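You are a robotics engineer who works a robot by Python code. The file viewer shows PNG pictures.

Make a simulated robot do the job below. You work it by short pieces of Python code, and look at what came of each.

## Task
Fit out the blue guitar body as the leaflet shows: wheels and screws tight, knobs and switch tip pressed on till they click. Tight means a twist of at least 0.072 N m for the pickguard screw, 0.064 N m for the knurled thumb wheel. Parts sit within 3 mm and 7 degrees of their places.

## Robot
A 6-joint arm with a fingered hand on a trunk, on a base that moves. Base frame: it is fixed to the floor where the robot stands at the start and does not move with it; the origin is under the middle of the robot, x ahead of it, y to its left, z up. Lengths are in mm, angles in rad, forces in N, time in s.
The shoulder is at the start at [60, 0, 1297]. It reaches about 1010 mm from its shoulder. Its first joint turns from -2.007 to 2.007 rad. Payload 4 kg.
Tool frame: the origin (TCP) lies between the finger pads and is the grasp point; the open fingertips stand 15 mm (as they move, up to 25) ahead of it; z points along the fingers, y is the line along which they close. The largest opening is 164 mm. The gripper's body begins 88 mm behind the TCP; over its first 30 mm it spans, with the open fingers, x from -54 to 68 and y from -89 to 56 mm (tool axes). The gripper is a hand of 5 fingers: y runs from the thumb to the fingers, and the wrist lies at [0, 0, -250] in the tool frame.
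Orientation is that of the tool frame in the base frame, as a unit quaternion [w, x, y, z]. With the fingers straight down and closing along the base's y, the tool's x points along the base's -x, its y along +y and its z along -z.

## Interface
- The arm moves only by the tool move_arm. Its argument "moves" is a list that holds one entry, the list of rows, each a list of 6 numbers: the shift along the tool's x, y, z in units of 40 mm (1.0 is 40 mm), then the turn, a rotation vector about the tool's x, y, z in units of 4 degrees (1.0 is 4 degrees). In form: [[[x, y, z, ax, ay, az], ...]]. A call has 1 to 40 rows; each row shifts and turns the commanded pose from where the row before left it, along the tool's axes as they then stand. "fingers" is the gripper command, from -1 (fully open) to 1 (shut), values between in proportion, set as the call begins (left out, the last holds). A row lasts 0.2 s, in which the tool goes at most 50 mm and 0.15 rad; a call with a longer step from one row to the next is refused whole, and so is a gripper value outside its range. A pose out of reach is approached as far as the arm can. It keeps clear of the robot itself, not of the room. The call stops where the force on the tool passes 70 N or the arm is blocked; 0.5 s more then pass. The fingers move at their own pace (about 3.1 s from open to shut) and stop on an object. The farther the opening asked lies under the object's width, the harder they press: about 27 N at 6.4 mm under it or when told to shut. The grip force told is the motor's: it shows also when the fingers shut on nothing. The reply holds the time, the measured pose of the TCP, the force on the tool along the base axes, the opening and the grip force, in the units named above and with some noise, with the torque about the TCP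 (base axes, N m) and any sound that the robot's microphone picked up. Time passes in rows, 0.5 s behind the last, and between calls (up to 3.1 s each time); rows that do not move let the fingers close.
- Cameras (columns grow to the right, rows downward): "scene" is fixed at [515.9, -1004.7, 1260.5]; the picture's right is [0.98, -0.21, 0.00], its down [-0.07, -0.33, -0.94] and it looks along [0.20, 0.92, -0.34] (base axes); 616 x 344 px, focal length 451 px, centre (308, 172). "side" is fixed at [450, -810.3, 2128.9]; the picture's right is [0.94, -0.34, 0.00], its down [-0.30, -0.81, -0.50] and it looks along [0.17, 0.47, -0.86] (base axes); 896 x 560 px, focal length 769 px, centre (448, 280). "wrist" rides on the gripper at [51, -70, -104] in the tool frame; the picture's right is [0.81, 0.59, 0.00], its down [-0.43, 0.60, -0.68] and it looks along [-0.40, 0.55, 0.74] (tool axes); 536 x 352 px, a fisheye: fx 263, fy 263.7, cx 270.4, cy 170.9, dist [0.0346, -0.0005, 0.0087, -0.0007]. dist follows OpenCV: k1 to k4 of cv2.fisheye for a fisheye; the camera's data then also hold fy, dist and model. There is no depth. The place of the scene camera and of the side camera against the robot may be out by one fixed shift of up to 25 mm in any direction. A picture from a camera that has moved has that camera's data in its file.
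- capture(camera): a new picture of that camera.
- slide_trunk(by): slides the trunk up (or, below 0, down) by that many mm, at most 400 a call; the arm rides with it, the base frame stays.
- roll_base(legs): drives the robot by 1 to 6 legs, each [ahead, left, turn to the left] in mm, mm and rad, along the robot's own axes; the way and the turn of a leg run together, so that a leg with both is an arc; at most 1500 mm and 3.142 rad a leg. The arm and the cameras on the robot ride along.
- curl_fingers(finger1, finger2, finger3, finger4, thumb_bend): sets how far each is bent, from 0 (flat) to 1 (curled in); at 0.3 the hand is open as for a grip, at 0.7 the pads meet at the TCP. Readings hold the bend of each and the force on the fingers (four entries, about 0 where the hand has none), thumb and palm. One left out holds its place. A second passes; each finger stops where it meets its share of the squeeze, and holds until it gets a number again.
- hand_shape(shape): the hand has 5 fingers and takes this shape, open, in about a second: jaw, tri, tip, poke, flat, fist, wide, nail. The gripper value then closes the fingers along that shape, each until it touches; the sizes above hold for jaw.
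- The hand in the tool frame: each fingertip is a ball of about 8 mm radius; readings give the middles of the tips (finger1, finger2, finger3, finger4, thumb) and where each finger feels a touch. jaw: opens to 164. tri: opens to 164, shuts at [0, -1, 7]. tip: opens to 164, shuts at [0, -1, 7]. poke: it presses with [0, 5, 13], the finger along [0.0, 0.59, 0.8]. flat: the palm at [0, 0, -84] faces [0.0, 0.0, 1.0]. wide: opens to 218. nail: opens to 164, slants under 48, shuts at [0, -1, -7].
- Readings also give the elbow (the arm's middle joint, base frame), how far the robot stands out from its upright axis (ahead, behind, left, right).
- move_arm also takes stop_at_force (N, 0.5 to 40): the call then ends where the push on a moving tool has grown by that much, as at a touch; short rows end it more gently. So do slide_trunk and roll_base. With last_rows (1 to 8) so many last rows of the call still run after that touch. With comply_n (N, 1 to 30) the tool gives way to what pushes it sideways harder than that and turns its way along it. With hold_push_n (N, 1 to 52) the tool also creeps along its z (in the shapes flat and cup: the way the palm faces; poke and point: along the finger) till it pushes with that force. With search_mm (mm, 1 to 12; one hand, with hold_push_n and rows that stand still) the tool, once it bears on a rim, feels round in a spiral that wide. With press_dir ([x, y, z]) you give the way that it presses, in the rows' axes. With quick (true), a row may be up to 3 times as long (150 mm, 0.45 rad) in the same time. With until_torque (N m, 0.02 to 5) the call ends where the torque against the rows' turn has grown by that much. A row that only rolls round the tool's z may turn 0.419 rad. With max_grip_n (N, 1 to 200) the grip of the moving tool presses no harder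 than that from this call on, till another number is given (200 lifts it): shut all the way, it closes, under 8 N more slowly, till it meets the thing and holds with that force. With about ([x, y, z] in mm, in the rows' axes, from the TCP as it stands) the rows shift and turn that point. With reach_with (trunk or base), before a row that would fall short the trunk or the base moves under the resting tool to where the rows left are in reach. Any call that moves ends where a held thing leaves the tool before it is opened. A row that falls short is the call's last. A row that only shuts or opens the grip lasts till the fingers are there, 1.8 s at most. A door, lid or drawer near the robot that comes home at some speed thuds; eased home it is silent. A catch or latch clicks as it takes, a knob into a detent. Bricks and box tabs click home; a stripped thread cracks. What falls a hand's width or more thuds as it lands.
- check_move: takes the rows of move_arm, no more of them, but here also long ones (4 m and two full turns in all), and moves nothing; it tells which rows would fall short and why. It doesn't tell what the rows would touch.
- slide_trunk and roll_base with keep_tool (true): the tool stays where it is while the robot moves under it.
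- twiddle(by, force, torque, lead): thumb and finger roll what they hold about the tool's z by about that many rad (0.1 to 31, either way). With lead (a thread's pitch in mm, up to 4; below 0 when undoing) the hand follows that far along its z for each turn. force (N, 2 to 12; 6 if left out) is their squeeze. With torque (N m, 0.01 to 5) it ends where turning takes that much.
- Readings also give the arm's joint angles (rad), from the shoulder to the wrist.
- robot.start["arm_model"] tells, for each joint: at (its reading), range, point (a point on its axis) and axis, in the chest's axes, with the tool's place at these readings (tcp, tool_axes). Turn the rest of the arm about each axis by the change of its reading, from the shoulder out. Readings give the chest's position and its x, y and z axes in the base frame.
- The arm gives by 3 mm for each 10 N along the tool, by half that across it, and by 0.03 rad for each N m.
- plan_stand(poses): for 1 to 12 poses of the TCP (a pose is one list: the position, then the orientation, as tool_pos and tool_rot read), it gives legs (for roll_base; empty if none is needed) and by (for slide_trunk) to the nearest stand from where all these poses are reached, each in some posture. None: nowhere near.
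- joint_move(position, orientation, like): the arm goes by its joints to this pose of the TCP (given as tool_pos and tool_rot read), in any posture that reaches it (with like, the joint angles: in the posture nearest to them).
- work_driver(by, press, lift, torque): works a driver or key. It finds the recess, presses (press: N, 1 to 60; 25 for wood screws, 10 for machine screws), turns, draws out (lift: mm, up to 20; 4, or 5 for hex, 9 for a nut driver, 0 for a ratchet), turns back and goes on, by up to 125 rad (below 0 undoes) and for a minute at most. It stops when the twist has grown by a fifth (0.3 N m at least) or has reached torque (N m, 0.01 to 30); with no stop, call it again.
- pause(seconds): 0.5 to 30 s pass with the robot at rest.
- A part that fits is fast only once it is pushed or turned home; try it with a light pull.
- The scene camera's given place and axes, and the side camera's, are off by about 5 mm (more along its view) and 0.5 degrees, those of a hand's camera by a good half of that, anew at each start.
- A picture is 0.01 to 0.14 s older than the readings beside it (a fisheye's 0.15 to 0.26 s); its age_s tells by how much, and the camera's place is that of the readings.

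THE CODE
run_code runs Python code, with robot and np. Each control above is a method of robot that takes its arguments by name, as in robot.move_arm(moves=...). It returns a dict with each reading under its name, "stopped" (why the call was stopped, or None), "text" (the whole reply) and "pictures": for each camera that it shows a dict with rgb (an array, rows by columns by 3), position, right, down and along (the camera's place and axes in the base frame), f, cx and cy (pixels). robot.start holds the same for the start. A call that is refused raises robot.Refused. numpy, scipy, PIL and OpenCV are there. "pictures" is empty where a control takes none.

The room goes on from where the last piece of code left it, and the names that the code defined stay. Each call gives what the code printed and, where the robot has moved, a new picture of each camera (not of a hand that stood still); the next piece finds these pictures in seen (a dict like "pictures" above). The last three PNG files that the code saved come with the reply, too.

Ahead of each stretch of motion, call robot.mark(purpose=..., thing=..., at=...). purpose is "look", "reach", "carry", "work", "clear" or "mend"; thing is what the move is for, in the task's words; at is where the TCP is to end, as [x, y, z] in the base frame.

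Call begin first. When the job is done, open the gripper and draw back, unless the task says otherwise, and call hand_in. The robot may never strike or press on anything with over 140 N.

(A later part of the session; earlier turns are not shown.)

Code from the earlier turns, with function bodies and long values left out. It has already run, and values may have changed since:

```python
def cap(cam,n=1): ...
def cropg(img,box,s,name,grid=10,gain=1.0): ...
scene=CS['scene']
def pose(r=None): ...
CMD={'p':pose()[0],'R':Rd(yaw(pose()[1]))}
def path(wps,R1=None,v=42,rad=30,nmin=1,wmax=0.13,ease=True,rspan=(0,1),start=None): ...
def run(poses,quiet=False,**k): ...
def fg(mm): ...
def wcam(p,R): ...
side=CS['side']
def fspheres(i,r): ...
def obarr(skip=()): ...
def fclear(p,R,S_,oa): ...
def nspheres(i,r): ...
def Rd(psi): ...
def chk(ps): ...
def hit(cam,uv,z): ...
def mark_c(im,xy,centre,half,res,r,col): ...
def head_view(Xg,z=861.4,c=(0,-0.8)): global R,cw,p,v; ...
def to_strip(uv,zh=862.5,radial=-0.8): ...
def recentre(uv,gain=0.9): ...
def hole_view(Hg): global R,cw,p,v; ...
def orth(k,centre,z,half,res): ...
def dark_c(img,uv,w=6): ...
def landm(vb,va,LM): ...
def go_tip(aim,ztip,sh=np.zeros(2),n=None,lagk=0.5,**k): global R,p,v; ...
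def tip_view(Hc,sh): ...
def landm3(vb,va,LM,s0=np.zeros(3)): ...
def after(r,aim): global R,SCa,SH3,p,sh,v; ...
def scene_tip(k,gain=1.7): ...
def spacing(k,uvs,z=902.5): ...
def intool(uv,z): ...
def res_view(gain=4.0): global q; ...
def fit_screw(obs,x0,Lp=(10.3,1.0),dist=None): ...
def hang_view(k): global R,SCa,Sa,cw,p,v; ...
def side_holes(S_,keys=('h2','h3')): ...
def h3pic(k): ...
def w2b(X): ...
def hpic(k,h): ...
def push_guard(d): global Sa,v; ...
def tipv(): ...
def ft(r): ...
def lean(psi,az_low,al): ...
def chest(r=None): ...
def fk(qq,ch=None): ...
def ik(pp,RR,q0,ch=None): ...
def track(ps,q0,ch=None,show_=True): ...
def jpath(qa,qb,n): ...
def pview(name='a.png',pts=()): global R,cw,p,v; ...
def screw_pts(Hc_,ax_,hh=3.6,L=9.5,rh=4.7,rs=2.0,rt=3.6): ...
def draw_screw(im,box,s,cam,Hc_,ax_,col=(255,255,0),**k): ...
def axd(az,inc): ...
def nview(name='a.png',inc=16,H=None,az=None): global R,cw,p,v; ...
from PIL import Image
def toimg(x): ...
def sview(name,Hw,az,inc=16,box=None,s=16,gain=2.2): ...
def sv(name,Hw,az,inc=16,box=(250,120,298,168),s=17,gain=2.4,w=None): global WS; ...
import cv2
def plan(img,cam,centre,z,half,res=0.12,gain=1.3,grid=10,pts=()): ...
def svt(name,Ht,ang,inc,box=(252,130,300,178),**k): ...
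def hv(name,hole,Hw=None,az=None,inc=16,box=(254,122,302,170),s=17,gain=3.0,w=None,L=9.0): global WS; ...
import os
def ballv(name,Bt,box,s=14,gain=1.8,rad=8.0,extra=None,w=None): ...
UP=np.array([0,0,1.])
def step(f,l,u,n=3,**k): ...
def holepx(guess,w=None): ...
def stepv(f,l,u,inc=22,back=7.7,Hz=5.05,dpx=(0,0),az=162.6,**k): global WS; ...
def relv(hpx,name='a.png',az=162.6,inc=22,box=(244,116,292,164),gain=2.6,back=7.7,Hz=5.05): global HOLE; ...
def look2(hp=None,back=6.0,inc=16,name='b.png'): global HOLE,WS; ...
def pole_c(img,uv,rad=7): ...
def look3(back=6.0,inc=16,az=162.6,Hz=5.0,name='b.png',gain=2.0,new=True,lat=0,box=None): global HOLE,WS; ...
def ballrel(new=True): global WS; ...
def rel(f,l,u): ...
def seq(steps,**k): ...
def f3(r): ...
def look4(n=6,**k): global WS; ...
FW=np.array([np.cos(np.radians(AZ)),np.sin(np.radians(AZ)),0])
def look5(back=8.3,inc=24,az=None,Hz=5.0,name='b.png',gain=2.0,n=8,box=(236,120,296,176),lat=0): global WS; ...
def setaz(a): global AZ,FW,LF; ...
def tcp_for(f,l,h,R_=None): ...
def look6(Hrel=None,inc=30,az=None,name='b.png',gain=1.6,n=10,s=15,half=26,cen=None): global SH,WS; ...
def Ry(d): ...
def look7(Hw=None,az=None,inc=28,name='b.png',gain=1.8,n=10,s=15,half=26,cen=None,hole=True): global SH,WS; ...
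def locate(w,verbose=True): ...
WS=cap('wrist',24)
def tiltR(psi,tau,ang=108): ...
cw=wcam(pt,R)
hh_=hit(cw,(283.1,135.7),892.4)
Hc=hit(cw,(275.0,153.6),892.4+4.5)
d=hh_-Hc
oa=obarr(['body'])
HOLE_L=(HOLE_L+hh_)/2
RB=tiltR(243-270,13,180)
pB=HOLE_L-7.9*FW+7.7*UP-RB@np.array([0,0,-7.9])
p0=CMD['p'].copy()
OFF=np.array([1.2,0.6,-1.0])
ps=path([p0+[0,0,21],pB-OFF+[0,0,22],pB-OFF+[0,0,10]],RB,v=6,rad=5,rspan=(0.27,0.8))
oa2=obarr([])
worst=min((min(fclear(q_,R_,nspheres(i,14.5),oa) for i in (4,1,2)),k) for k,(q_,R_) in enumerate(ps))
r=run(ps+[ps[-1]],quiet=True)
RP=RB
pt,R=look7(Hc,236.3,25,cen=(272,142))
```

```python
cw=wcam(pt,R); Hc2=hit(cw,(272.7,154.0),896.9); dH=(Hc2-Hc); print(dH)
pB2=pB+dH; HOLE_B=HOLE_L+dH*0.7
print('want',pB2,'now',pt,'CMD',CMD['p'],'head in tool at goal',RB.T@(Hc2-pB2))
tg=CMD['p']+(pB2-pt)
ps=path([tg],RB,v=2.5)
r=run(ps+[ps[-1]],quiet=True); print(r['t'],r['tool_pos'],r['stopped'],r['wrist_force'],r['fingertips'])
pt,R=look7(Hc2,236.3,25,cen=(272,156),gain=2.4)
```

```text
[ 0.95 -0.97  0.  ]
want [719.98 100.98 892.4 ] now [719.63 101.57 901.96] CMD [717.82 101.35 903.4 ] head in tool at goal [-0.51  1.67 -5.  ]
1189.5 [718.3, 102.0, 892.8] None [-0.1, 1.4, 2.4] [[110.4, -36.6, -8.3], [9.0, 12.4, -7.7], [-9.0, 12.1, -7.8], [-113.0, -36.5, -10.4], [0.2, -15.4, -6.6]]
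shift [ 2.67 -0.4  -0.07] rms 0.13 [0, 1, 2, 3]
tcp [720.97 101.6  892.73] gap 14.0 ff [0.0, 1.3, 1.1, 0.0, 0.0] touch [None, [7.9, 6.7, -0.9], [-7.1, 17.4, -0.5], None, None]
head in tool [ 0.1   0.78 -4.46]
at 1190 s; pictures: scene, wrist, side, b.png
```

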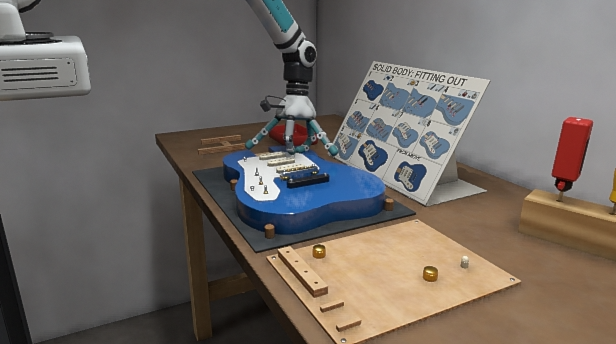

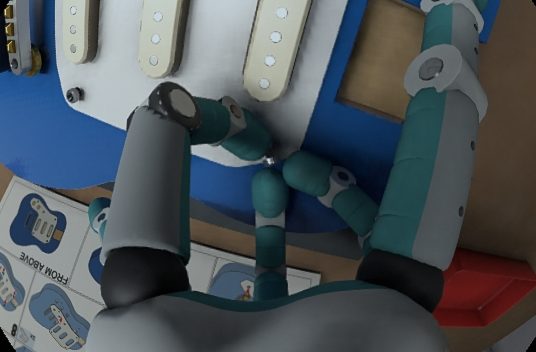

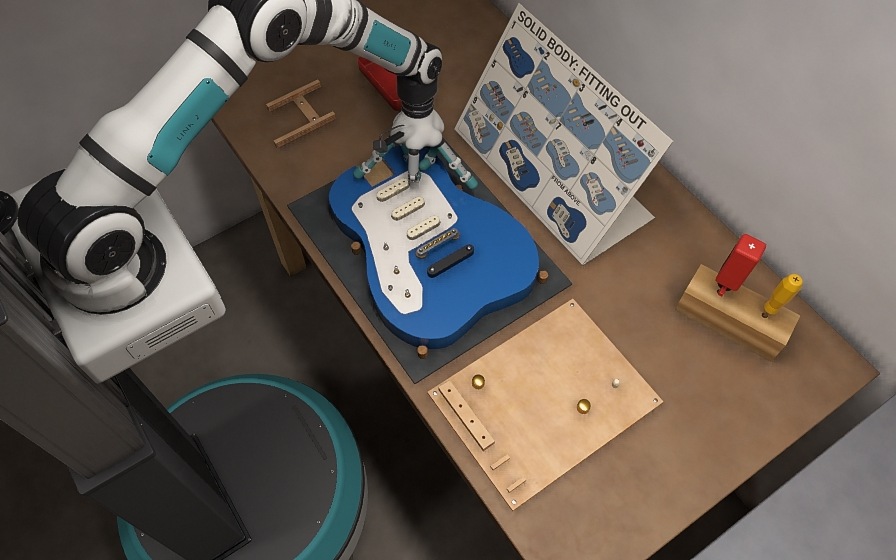

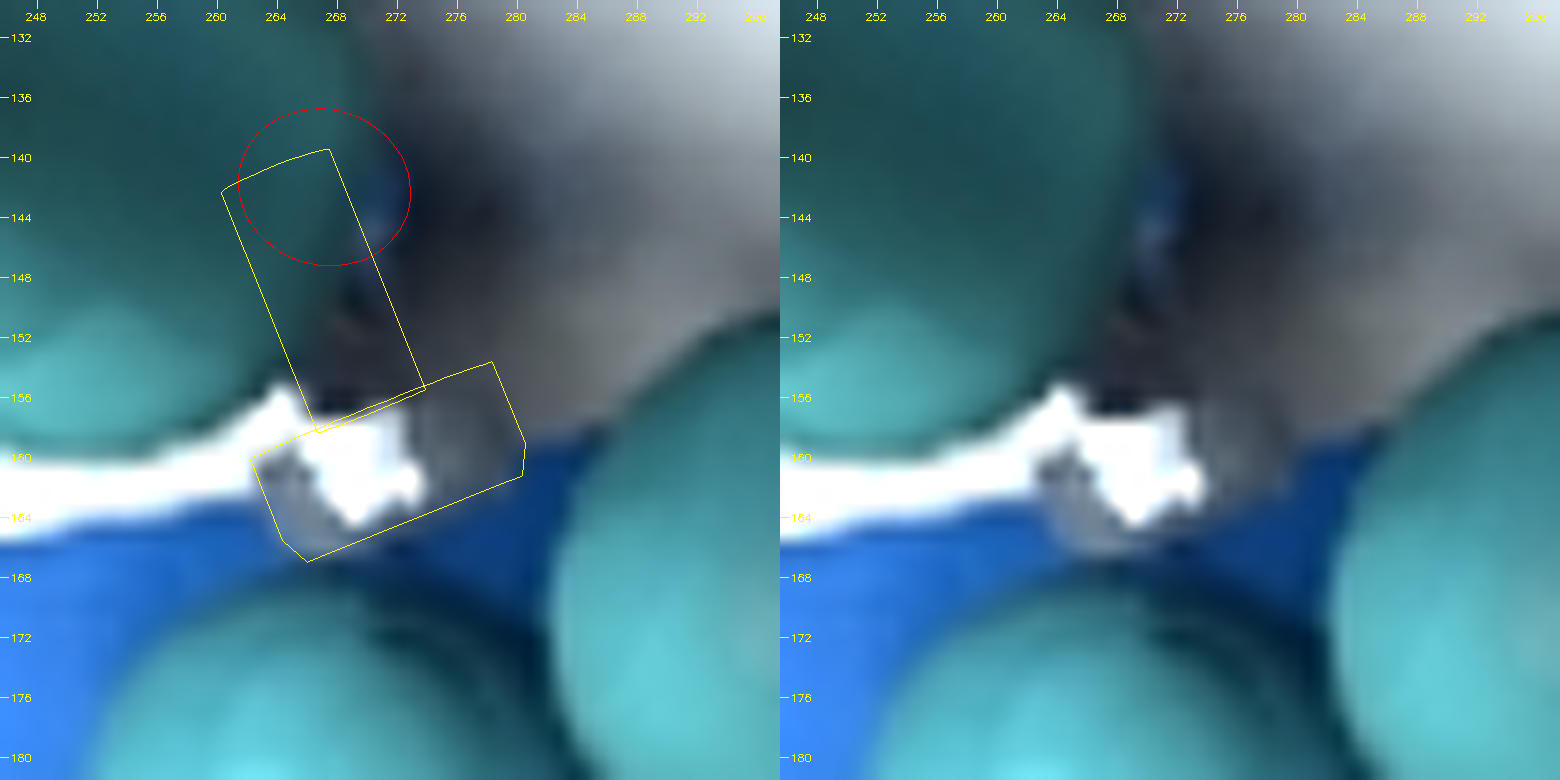

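```python
r=run([(CMD['p'],RB)]*6,quiet=True,fingers=1,max_grip_n=5); print(r['t'],r['tool_pos'],r['stopped'],r['wrist_force'],r['finger_force'],r['fingertips'])
pt,R=look7(None,cen=(272,156),gain=2.4)
```

```text
1191.7 [718.3, 101.6, 893.1] None [-0.9, -0.8, 4.5] 5.2 [[95.4, -30.0, 2.3], [6.1, 8.8, -7.9], [-4.7, 5.7, -8.8], [-97.5, -30.5, 2.5], [-0.1, -9.5, -8.5]]
shift [ 2.77 -0.78 -0.04] rms 0.09 [0, 1, 2, 3]
tcp [721.07 100.82 893.06] gap 6.0 ff [0.0, 3.3, 1.6, 0.1, 5.6] touch [None, [3.8, 5.2, -4.0], [0.2, 3.4, -4.3], None, [2.3, -5.3, -0.9]]
at 1192 s; pictures: scene, wrist, side, b.png
```

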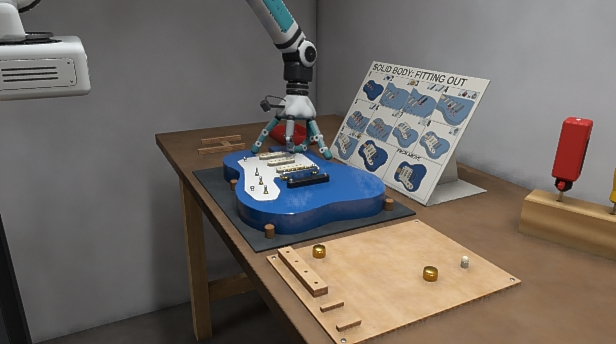

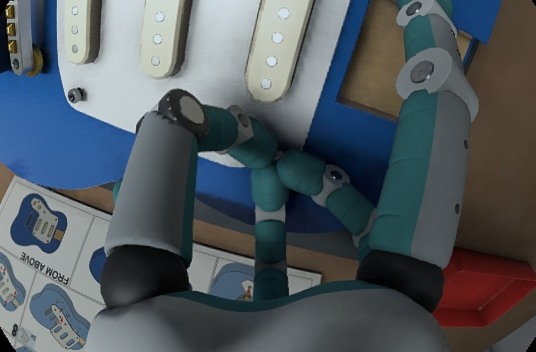

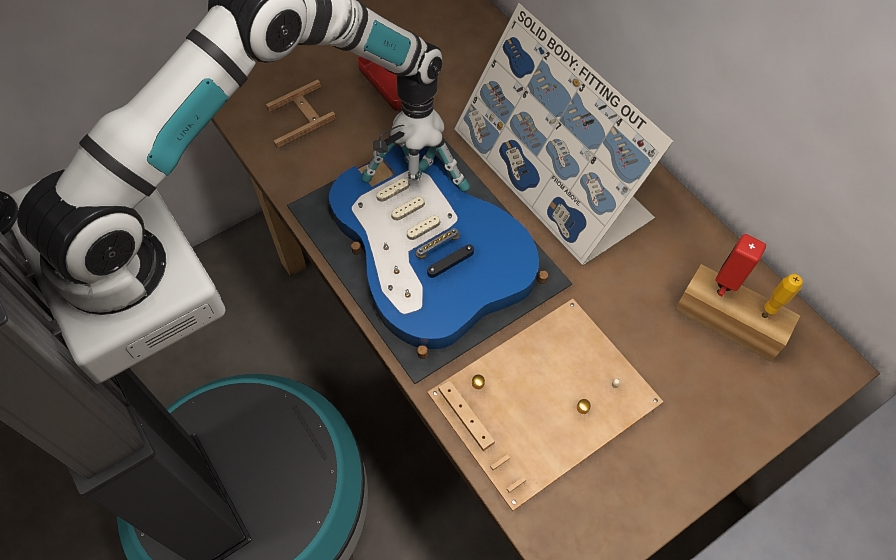

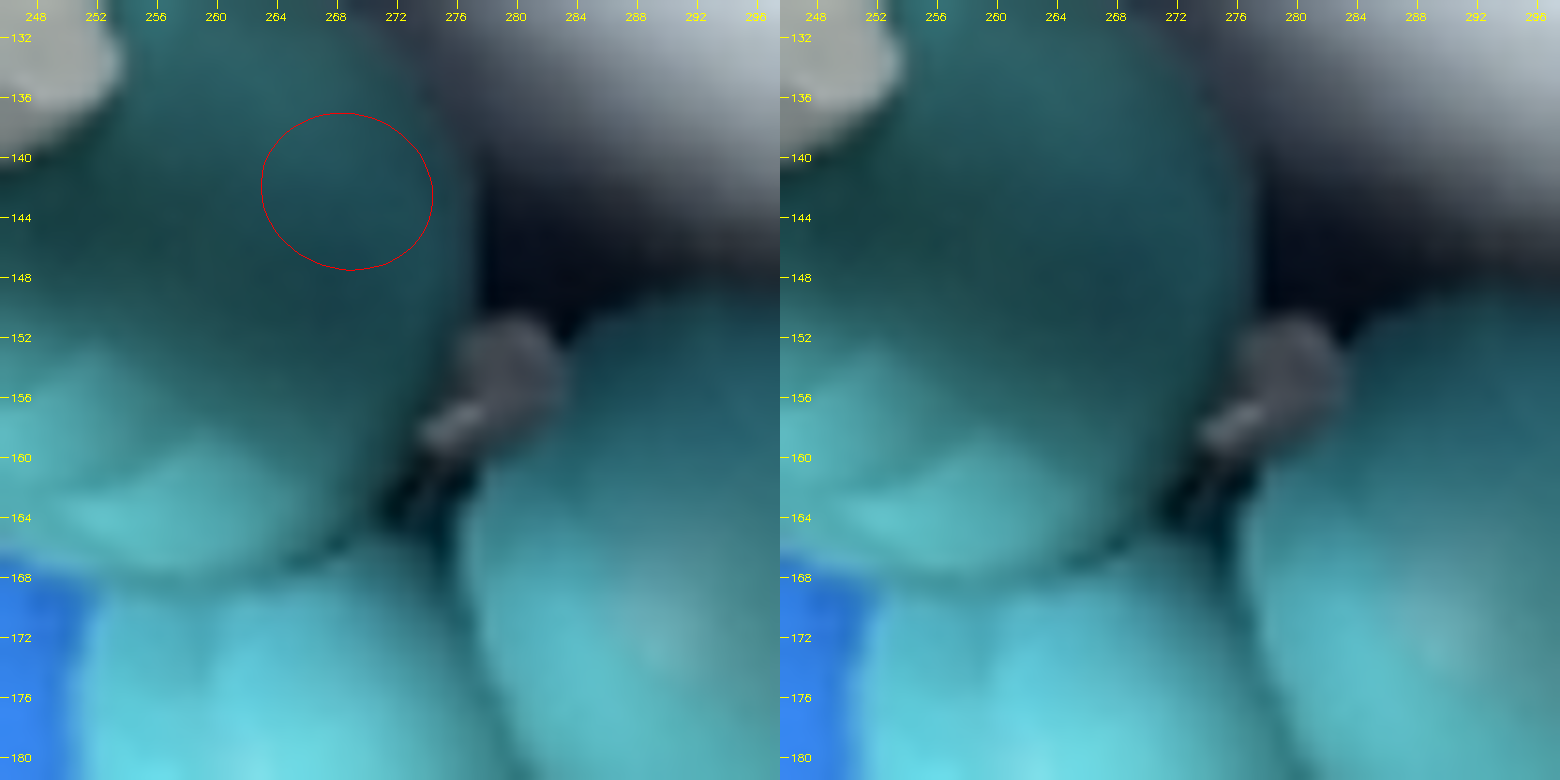

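```python
robot.mark(purpose="mend", thing="pickguard screw 4, lifted in the pinch", at=[720,101,900])
ps=path([CMD['p']+[0,0,6.5]],RB,v=1.6)
r=run(ps,quiet=True); print(r['t'],r['tool_pos'],r['stopped'],r['wrist_force'],r['finger_force'],r['fingertips'])
pt,R=look7(None,cen=(272,152),gain=2.6)
```

```text
1193.6 [717.9, 101.8, 898.9] None [0.3, 0.5, 0.5] 4.7 [[93.1, -30.3, 3.5], [5.3, 7.7, -7.6], [-4.7, 5.7, -8.8], [-97.4, -31.8, 1.0], [-0.4, -8.5, -9.3]]
shift [ 1.52 -0.48 -0.36] rms 0.09 [0, 1, 2, 3]
tcp [719.42 101.32 898.54] gap 5.2 ff [0.0, 1.8, 0.0, 0.1, 1.2] touch [None, [3.0, 4.7, -2.7], None, None, [2.0, -3.4, -4.2]]
at 1194 s; pictures: scene, wrist, side, b.png
```

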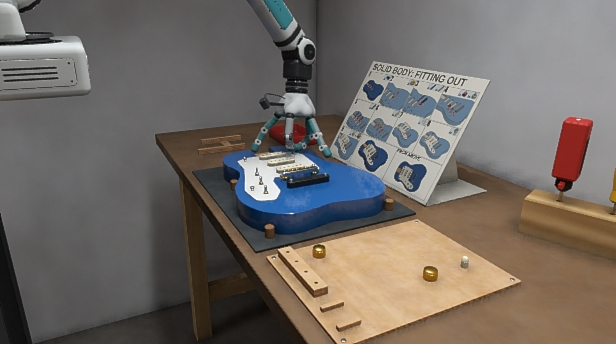

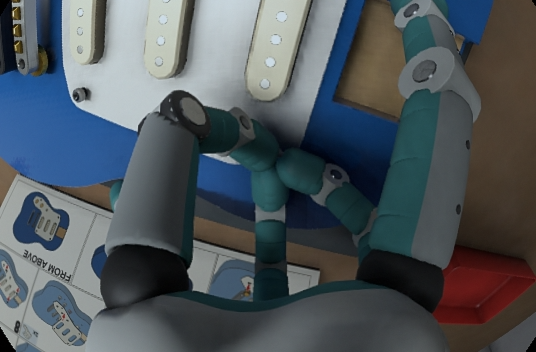

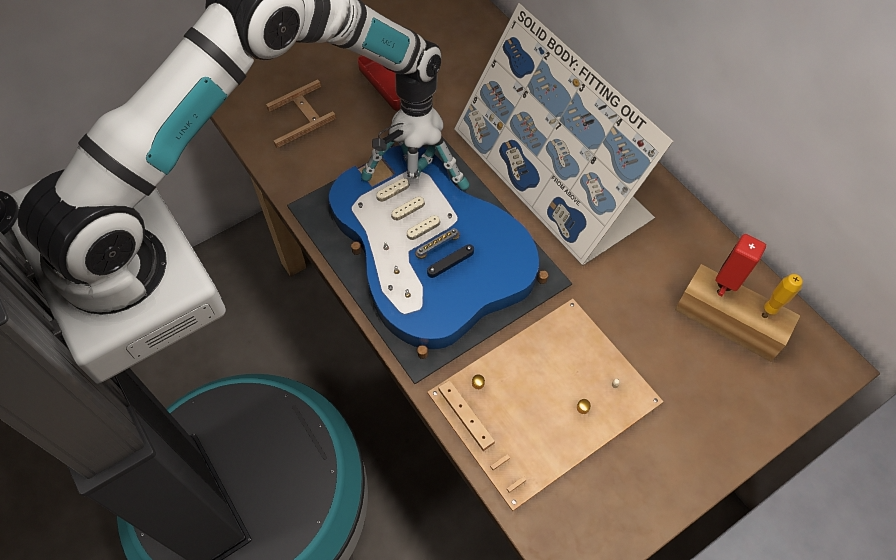

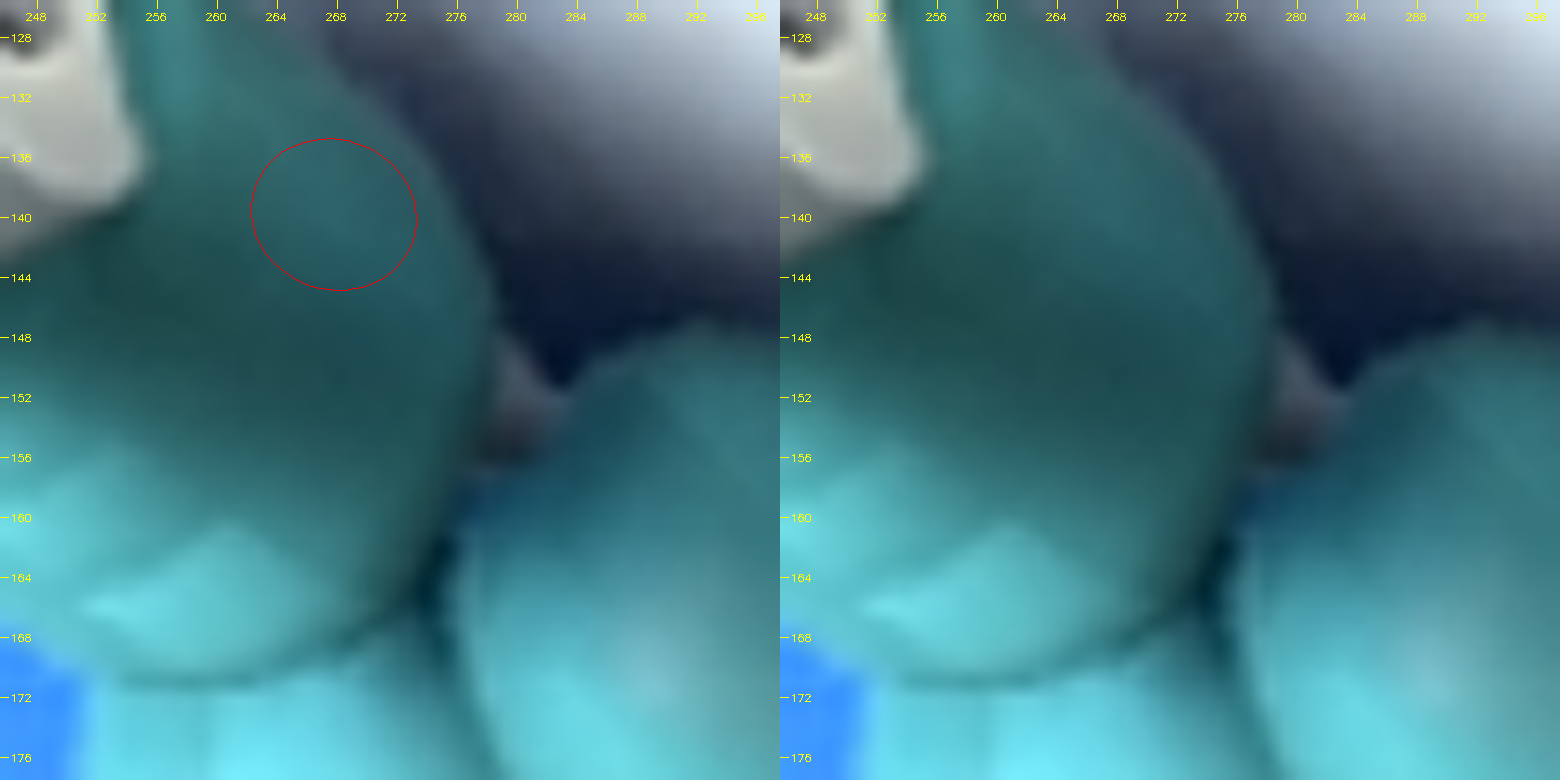

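```python
Sc=cap('scene',30); u=np.asarray(scene.proj(pt[None]))[0]; print(u, np.asarray(scene.proj(HOLE_L[None]))[0])
cropg(Sc['f32'],(int(u[0])-16,int(u[1])-14,int(u[0])+16,int(u[1])+10),30,'a.png',grid=2,gain=1.5)
S=cap('side',16); u=np.asarray(side.proj(pt[None]))[0]; print(u)
cropg(S['f32'],(int(u[0])-20,int(u[1])-16,int(u[0])+20,int(u[1])+16),24,'b.png',grid=4,gain=1.5)
WS=cap('wrist',24)
cropg(WS['f32'],(266,136,296,166),26,'c.png',grid=2,gain=4)
```

```text
[293.52 150.47] [292.51 153.32]
[416.95 170.79]
at 1194 s; pictures: a.png, b.png, c.png
```

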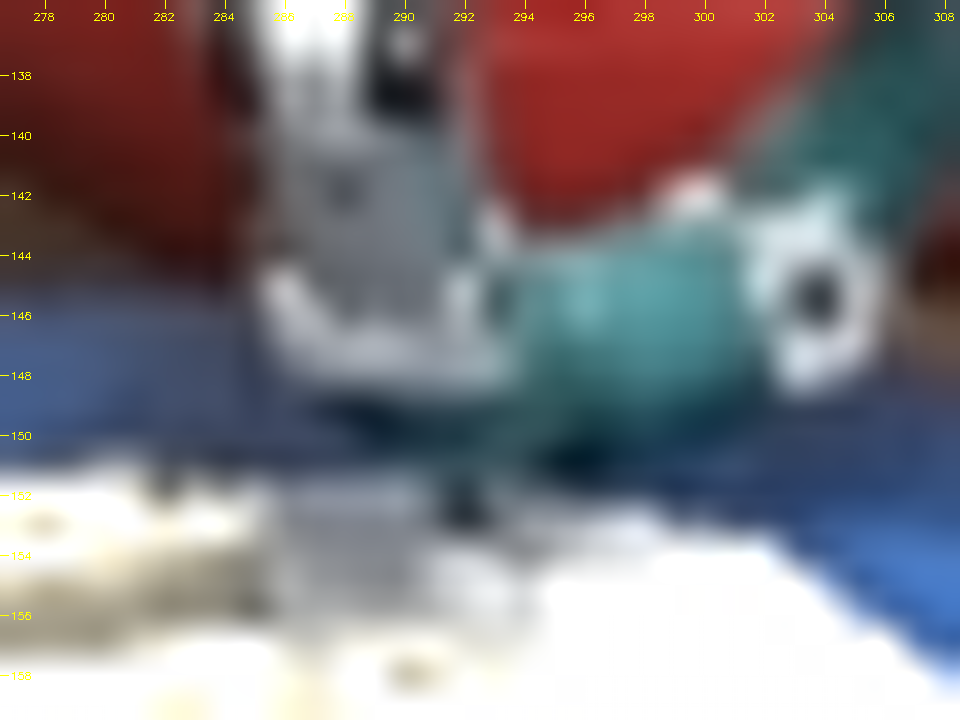

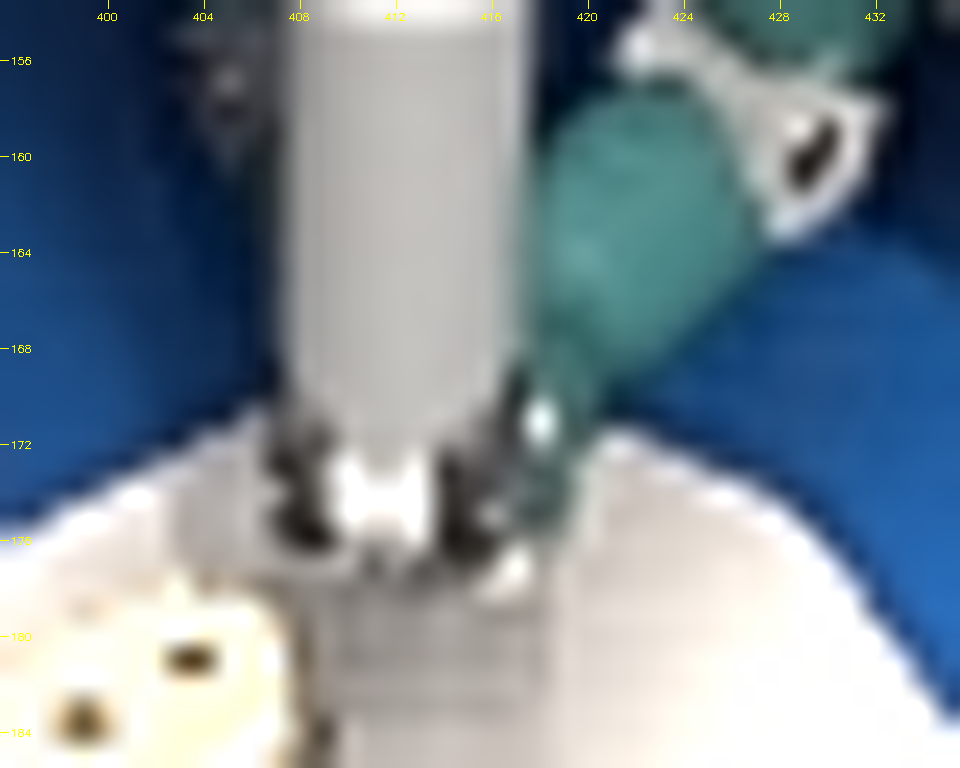

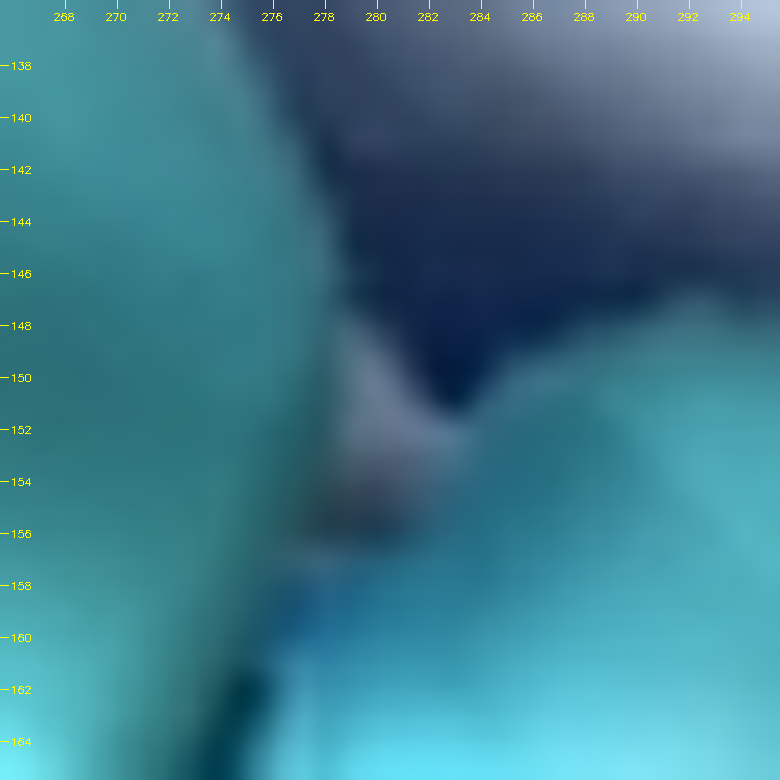

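```python
RW=Rd(-90); pW=np.array([714.2,87.9,904.5])
p0=CMD['p'].copy(); OFF=np.array([1.2,0.4,-1.0])
ps=path([p0+[0,0,17],pW-OFF+[0,0,12],pW-OFF],RW,v=5,rad=4,rspan=(0.25,0.72),wmax=0.09)
oa2=obarr([])
cl=[min(fclear(q_+OFF,R_,np.vstack([fspheres(i,r_) for r_ in (102,97)]),oa2) for i in (0,3)) for q_,R_ in ps]; print(len(ps),cl)
print([min(fclear(q_+OFF,R_,nspheres(i,9),oa) for i in (4,1,2)) for q_,R_ in ps])
for d in (0,5,10,15,17):
    q_=pW+d*np.array([-0.951,-0.309,0])+[0,0,-2]; print(d,[fclear(q_,RW,np.vstack([fspheres(i,r_) for r_ in (102,97)]),oa2) for i in (0,3)],[fclear(q_,RW,nspheres(i,9),oa) for i in (4,1,2)])
print(chk(ps))
```

```text
29 [(5.4, 'body'), (6.6, 'body'), (8.1, 'body'), (9.6, 'body'), (11.1, 'body'), (12.6, 'body'), (14.1, 'body'), (15.2, 'body'), (15.3, 'body'), (16.3, 'body'), (19.5, 'body'), (23.8, 'body'), (22.1, 'sc3'), (18.5, 'sc3'), (15.6, 'pk3'), (10.6, 'pk3'), (8.0, 'pk3'), (7.5, 'pk3'), (7.6, 'pk3'), (7.3, 'pk3'), (6.4, 'pk3'), (5.1, 'pk3'), (4.0, 'pk3'), (3.1, 'pk3'), (2.2, 'pk3'), (1.5, 'pk3'), (1.1, 'pk3'), (0.9, 'pk3'), (0.8, 'pk3')]
[(7.4, 'pk1'), (8.2, 'pk1'), (9.4, 'pk1'), (10.6, 'pk1'), (11.8, 'pk1'), (13.0, 'pk1'), (14.1, 'pk1'), (15.1, 'pk1'), (15.4, 'pk1'), (16.0, 'pk1'), (16.5, 'pk1'), (16.9, 'pk1'), (16.8, 'pk1'), (16.3, 'pk1'), (15.7, 'pk1'), (15.0, 'pk1'), (14.5, 'pk1'), (14.0, 'pk1'), (13.5, 'pk1'), (12.6, 'pk1'), (11.3, 'pk1'), (9.8, 'pk1'), (8.3, 'pk1'), (6.8, 'pk1'), (5.4, 'pk1'), (3.9, 'pk1'), (2.5, 'pk1'), (1.6, 'pk1'), (1.3, 'pk1')]
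0 [(58.2, 'body'), (0.8, 'pk3')] [(-0.6, 'pk1'), (17.0, 'pk1'), (15.1, 'pk1')]
5 [(54.8, 'body'), (0.5, 'pk3')] [(-1.5, 'pk1'), (12.2, 'pk1'), (10.6, 'pk1')]
10 [(51.5, 'body'), (0.2, 'pk3')] [(-2.0, 'pk1'), (7.5, 'pk1'), (6.2, 'pk1')]
15 [(48.2, 'body'), (-0.1, 'pk3')] [(-2.0, 'pk1'), (3.1, 'pk1'), (2.3, 'pk1')]
17 [(46.9, 'body'), (-0.3, 'pk3')] [(-2.0, 'pk1'), (1.5, 'pk1'), (1.0, 'pk1')]
every row is in reach
fingertips at the last pose, as now bent (base frame): [[683.0, 182.0, 901.0], [722.0, 95.0, 912.0], [720.0, 84.0, 913.0], [682.0, -9.0, 902.0], [705.0, 89.0, 913.0]]
None
at 1194 s; pictures: scene, wrist, side
```

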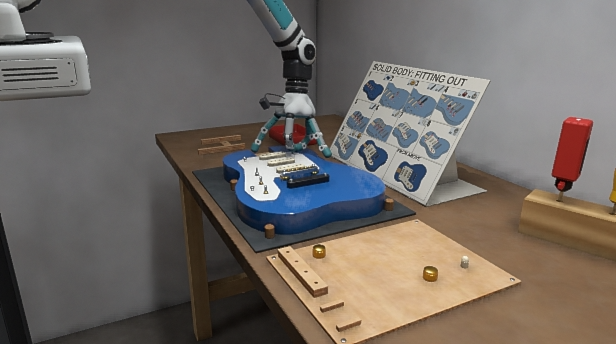

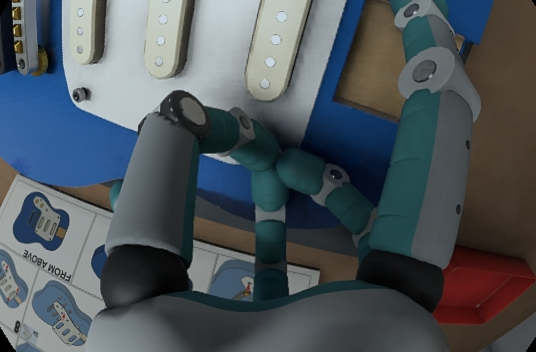

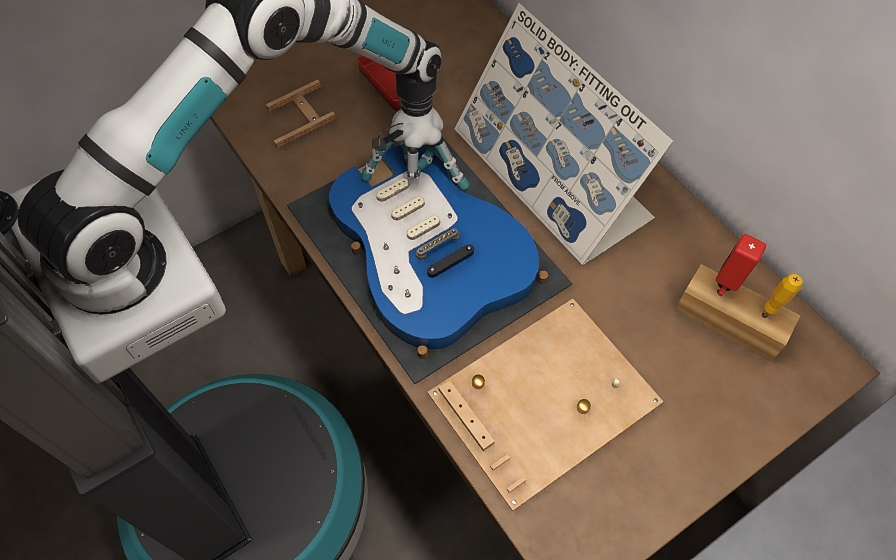

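```python
RW=Rd(-135); pW=np.array([710.7,66.2,905.0])
p0=CMD['p'].copy(); OFF=np.array([1.2,0.4,-1.0])
ps=path([p0+[0,0,18],pW-OFF+[0,0,12.5],pW-OFF],RW,v=6,rad=4,rspan=(0.2,0.8),wmax=0.13)
cl=[min(fclear(q_+OFF,R_,np.vstack([fspheres(i,r_) for r_ in (102,97)]),oa2) for i in (0,3)) for q_,R_ in ps]; print(len(ps),cl)
print([min(fclear(q_+OFF,R_,nspheres(i,9),oa) for i in (4,1,2)) for q_,R_ in ps])
tipS=np.array([[2.7-2.9,0.6-8.8,-2.5+7.3,2.5],[2.7,0.6,9.3,2.5]])
print([fclear(q_+OFF,R_,tipS,oa) for q_,R_ in ps])
for d in (0,5,10,15,17):
    q_=pW+d*np.array([-0.891,0.454,0])+[0,0,-2]; print(d,[fclear(q_,RW,np.vstack([fspheres(i,r_) for r_ in (102,97)]),oa2) for i in (0,3)],[fclear(q_,RW,nspheres(i,9),oa) for i in (4,1,2)])
```

```text
27 [(5.7, 'body'), (7.6, 'body'), (10.2, 'body'), (12.7, 'body'), (15.3, 'body'), (17.8, 'body'), (18.8, 'body'), (20.9, 'body'), (24.4, 'body'), (21.1, 'sc3'), (17.2, 'pk3'), (13.2, 'pk3'), (12.6, 'pk3'), (12.7, 'pk3'), (13.6, 'pk3'), (14.5, 'pk2'), (10.3, 'pk2'), (7.7, 'pk2'), (6.3, 'pk2'), (6.0, 'pk2'), (8.6, 'pk2'), (7.2, 'pk2'), (5.9, 'pk2'), (5.0, 'pk2'), (4.3, 'pk2'), (3.8, 'pk2'), (3.7, 'pk2')]
[(7.6, 'pk1'), (9.0, 'pk1'), (11.1, 'pk1'), (13.1, 'pk1'), (15.2, 'pk1'), (17.2, 'pk1'), (18.5, 'pk1'), (19.3, 'pk1'), (18.8, 'pk1'), (17.8, 'pk1'), (17.0, 'pk1'), (16.4, 'pk1'), (15.9, 'pk1'), (15.4, 'pk1'), (14.9, 'pk1'), (14.6, 'pk1'), (14.4, 'pk1'), (14.2, 'pk1'), (14.1, 'pk1'), (14.1, 'pk1'), (13.4, 'pk1'), (11.3, 'pk1'), (8.8, 'pk1'), (6.3, 'pk1'), (3.8, 'pk1'), (2.3, 'pk1'), (1.8, 'pk1')]
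[(16.4, 'pk1'), (16.4, 'pk1'), (16.4, 'pk1'), (16.4, 'pk1'), (16.7, 'pk1'), (17.4, 'pk1'), (17.6, 'pk1'), (17.4, 'pk1'), (16.1, 'pk1'), (14.7, 'pk1'), (13.4, 'pk1'), (12.3, 'pk1'), (11.5, 'pk1'), (10.7, 'pk1'), (10.2, 'pk1'), (9.8, 'pk1'), (9.5, 'pk1'), (9.4, 'pk1'), (9.5, 'pk1'), (9.7, 'pk1'), (9.5, 'pk1'), (8.2, 'pk1'), (6.8, 'pk1'), (5.9, 'pk1'), (5.7, 'pk1'), (5.7, 'pk1'), (5.7, 'pk1')]
0 [(72.7, 'pk1'), (1.9, 'body')] [(-0.1, 'pk1'), (17.1, 'pk1'), (3.2, 'pk2')]
5 [(71.4, 'pk1'), (1.9, 'body')] [(-1.1, 'pk1'), (12.3, 'pk1'), (2.4, 'pk2')]
10 [(70.2, 'pk1'), (1.9, 'body')] [(-1.5, 'pk1'), (7.7, 'pk1'), (2.2, 'pk2')]
15 [(69.4, 'pk1'), (1.9, 'body')] [(-1.5, 'pk1'), (3.4, 'pk1'), (2.4, 'pk2')]
17 [(69.1, 'pk1'), (1.9, 'body')] [(-1.5, 'pk1'), (1.9, 'pk1'), (1.4, 'pk1')]
at 1194 s; pictures: none, as the robot has not moved
```

```python
robot.mark(purpose="mend", thing="pickguard screw 4, brought to the cover's edge to wipe it upright", at=[711,66,905])
r=run(ps,quiet=True); RP=RW; print(r['t'],r['tool_pos'],r['stopped'],r['wrist_force'],r['finger_gap'],r['finger_force'],r['finger forces'],r['fingertips'],r.get('touch'))
def sidelook(Ht=None,ang=198,inc=38,name='a.png',n=24,gain=1.3,off=(0,0,0)):
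    global Sc
    if n: Sc=cap('scene',n)
    p,R=pose(); p=p+np.array(off); u=np.asarray(scene.proj(p[None]))[0]
    box=(int(u[0])-13,int(u[1])-10,int(u[0])+11,int(u[1])+10); s=32
    cropg(Sc['f32'],box,s,'tmp.png',grid=2,gain=gain); im0=np.array(Image.open('tmp.png').convert('RGB')); os.remove('tmp.png'); im=im0.copy()
    if Ht is not None:
        a=R@np.array([np.sin(np.radians(ang))*np.cos(np.radians(inc)),np.cos(np.radians(ang))*np.cos(np.radians(inc)),np.sin(np.radians(inc))])
        b2=(box[0]+0.9,box[1]+0.3)
        draw_screw(im,b2,s,scene,p+R@np.array(Ht),a,L=9.8,hh=4.0,rh=4.25,rt=3.8,col=(255,0,0))
    Image.fromarray(np.hstack([im,im0])).save(name)
sidelook((2.7,0.6,-2.5),198,40,off=(1.2,0,-0.4))
WS=cap('wrist',12); cropg(WS['f32'],(256,126,306,176),15,'b.png',grid=4,gain=2.5)
```

```text
1199.2 [711.4, 67.1, 903.1] None [0.5, -0.3, 0.1] 4.9 5.4 [0.0, 2.7, 0.0, 0.0, 2.0, 0.0] [[93.1, -30.3, 3.5], [5.3, 7.7, -7.6], [-4.7, 5.7, -8.8], [-97.4, -31.8, 1.0], [-0.4, -8.5, -9.3]] [None, [3.5, 3.0, -2.7], None, None, [2.2, -3.7, -4.6]]
at 1199 s; pictures: scene, wrist, side, a.png, b.png
```

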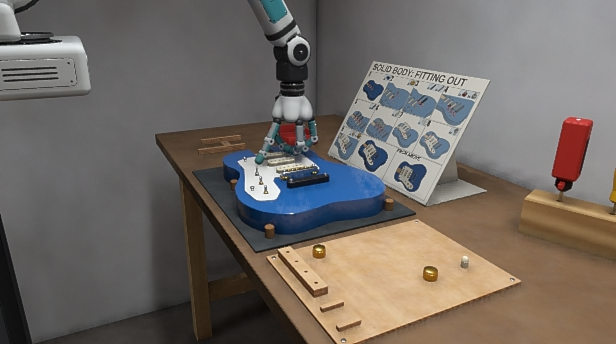

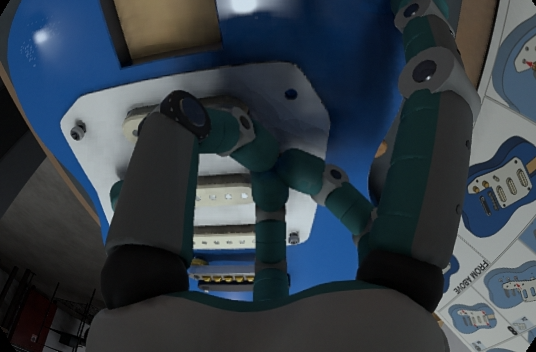

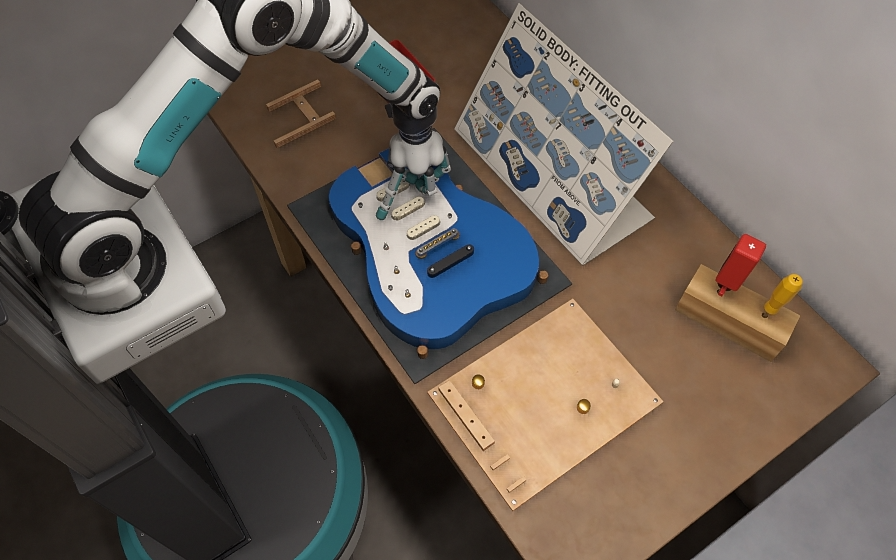

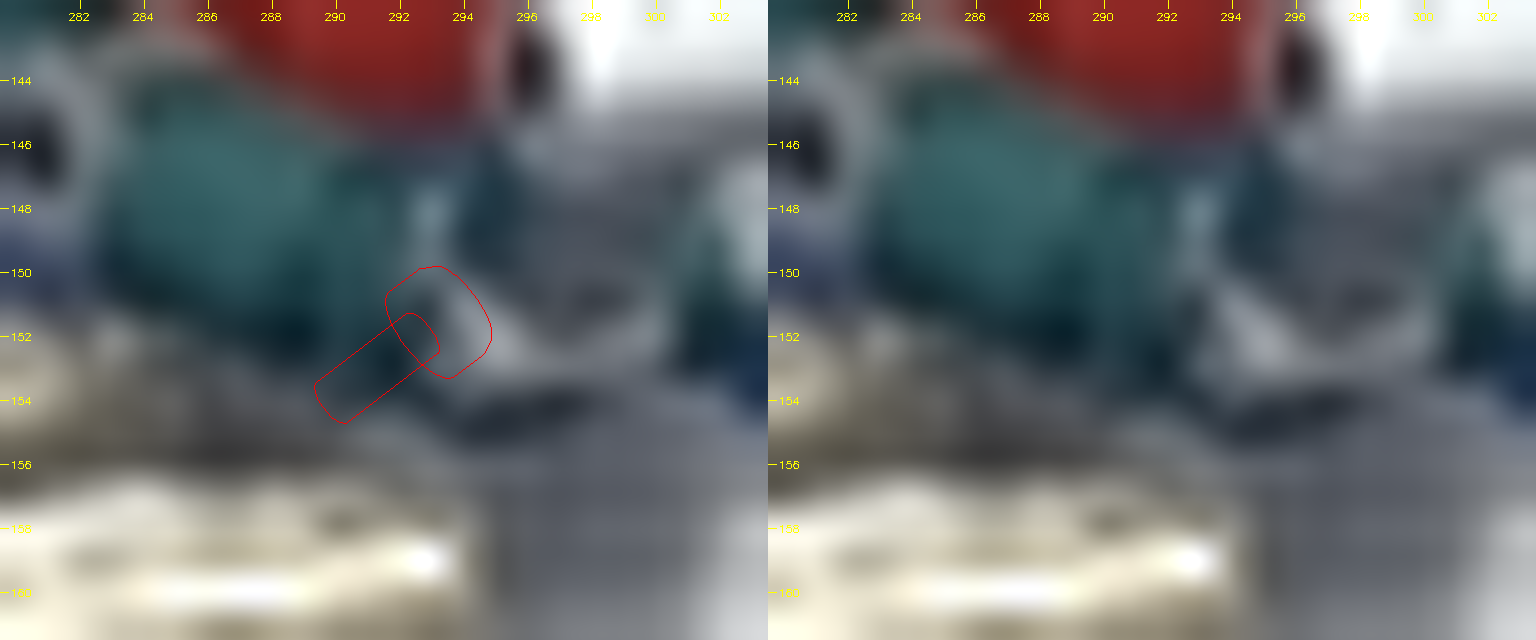

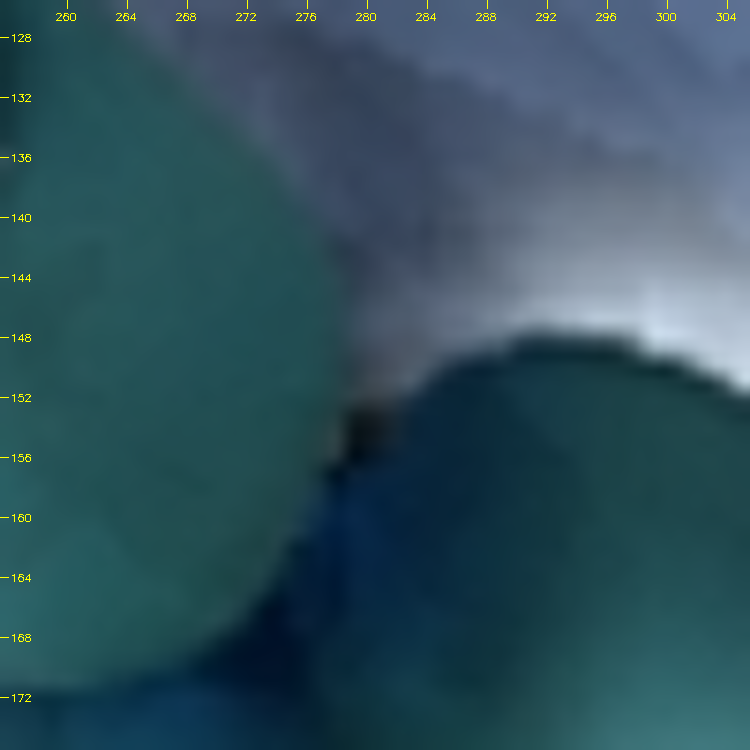

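```python
Sc=cap('scene',60)
im=Sc['f32'][144:164,282:304]
g=im.mean(2); 
o=cv2.resize(np.clip((im-15)*3.2,0,255),None,fx=36,fy=36,interpolation=cv2.INTER_CUBIC)
Image.fromarray(np.clip(o,0,255).astype(np.uint8)).save('a.png')
np.set_printoptions(linewidth=220)
print('   ',np.arange(286,300)); 
for y in range(149,159): print(y,np.round(Sc['f32'][y,286:300].mean(1)).astype(int), np.round(Sc['f32'][y,286:300,1]-Sc['f32'][y,286:300,0]).astype(int))
print(CMD['p'],pose()[0])
p,R=pose(); cw=wcam(p,R); u=np.asarray(cw.proj(HOLE_L[None]))[0,:2]; print(u)
cropg(WS['f32'],(int(u[0])-14,int(u[1])-12,int(u[0])+14,int(u[1])+12),28,'b.png',grid=2,gain=2.5)
```

```text
[286 287 288 289 290 291 292 293 294 295 296 297 298 299]
149 [57 62 59 54 55 57 62 85 46 42 56 63 64 59] [31 31 30 29 29 27 20 15 15 15 11  7  5  6]
150 [50 56 49 41 51 53 67 82 65 49 56 65 65 68] [27 28 28 27 27 25 18 12 10 10  8  6  5  6]
151 [ 39  44  38  35  47  48  54  55 101  83  59  61  51  63] [21 23 23 24 24 23 16 10  7  6  5  5  4  6]
152 [ 43  36  27  24  42  38  39  56  94 123  91  68  78  94] [12 15 17 18 20 20 15  9  6  4  4  4  4  5]
153 [ 58  61  44  42  48  37  30  69  85 106  98  89  85  84] [ 5  7  9 11 14 16 14 10  6  4  4  4  4  4]
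154 [57 66 65 65 51 47 47 43 64 54 50 41 55 70] [ 1  2  3  5  8 10 10  9  7  6  5  5  5  4]
155 [51 52 57 63 66 82 82 65 45 40 47 55 70 73] [0 0 0 1 3 4 6 6 6 6 6 5 4 4]
156 [51 52 61 61 71 79 84 91 79 74 75 69 74 75] [-1  0 -1 -1  0  1  2  3  4  4  4  4  4  3]
157 [110 106 126 117 115 105  88  90  85  67  69  66  70  71] [-1 -2 -2 -2 -2 -2 -1  0  1  2  3  3  3  3]
158 [140 138 151 140 102 116 127 111 107  73  73  71  78  80] [-3 -3 -4 -4 -3 -3 -3 -2 -1  1  2  3  3  3]
[709.5  65.8 906. ] [711.4  67.1 903.1]
[289.    96.08]
at 1199 s; pictures: a.png, b.png
```

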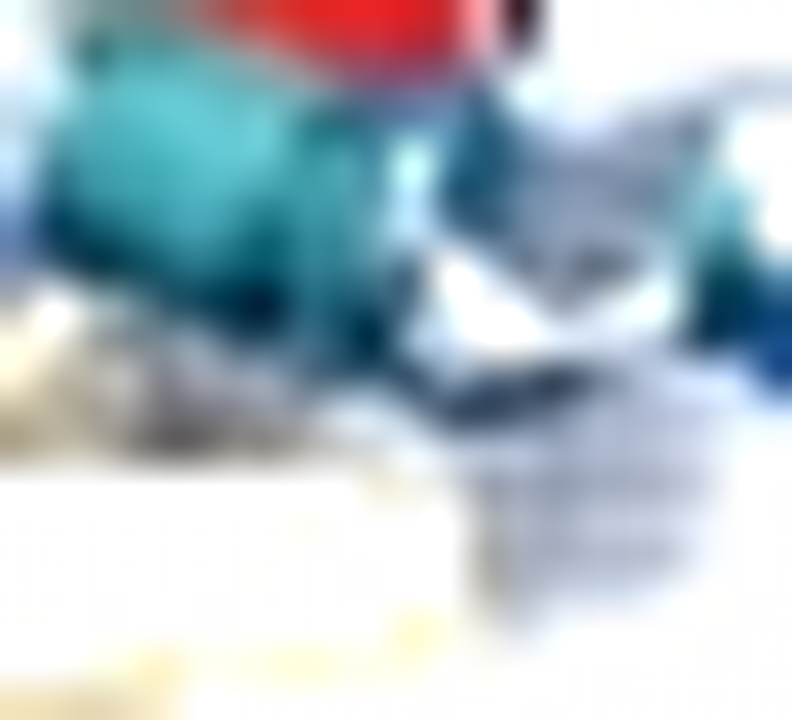

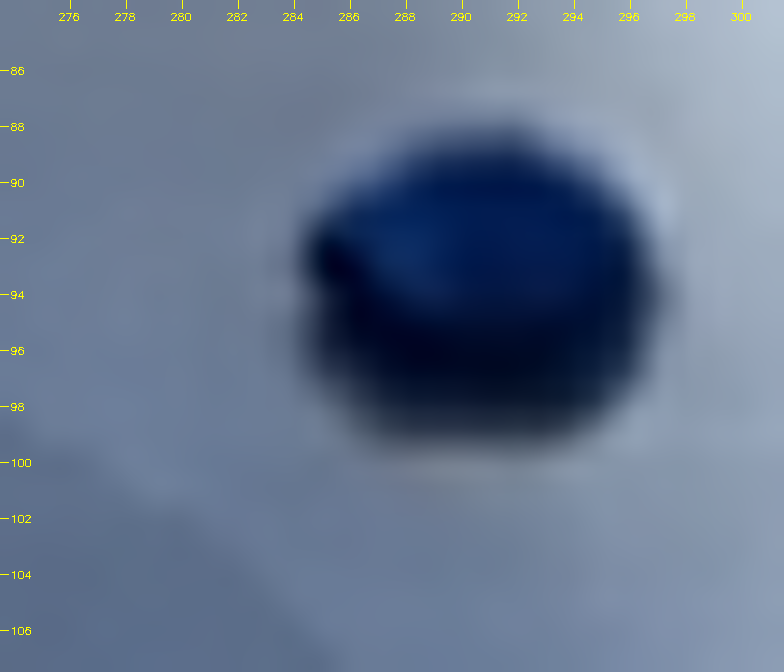

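```python
print(WS['position'], wcam(*pose()).c)
def hole_c(img,u0,rad=10):
    g=cv2.GaussianBlur(img.mean(2).astype(np.float32),(0,0),0.7); u=np.array(u0,float)
    for _ in range(4):
        x0,y0=int(round(u[0])),int(round(u[1])); ys,xs=np.mgrid[y0-rad:y0+rad+1,x0-rad:x0+rad+1]; G=g[ys,xs]
        rr=np.hypot(xs-u[0],ys-u[1]); bg=np.median(G[(rr>rad-2)&(rr<=rad)]); lo=np.percentile(G[rr<5],50)
        w_=np.clip(((bg-G)/(bg-lo)-0.3)/0.4,0,1)*(rr<=rad-1); u=np.array([(w_*xs).sum(),(w_*ys).sum()])/w_.sum()
    return u
def locate2(w,verbose=True):
    p,R=pose(); p=p+[0,0,-0.4]; cw=wcam(p,R); u0=np.asarray(cw.proj(HOLE_L[None]))[0,:2]; u=hole_c(w['f32'],u0)
    d=HOLE_L-hit(cw,u,892.4)
    if verbose: print('hole px',np.round(u,2),'shift',np.round(d,2))
    return p+d,R
pt,R=locate2(WS); print(pt)
CC=np.array([686.3,81.3,0]); Hw=pt+R@np.array([2.7,0.3,-2.8]); v=(CC-Hw)[:2]; print('head',Hw,'gap',np.linalg.norm(v)-12.5,'az',np.degrees(np.arctan2(v[1],v[0])))
```

```text
[ 694.4  152.8 1006.2] [ 697.45  153.33 1011.2 ]
hole px [290.4   94.16] shift [-0.41 -1.35  0.  ]
[710.99  65.75 902.7 ]
head [713.1   67.47 905.49] gap 17.66096315396447 az 152.69871770873726
at 1199 s; pictures: none, as the robot has not moved
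```

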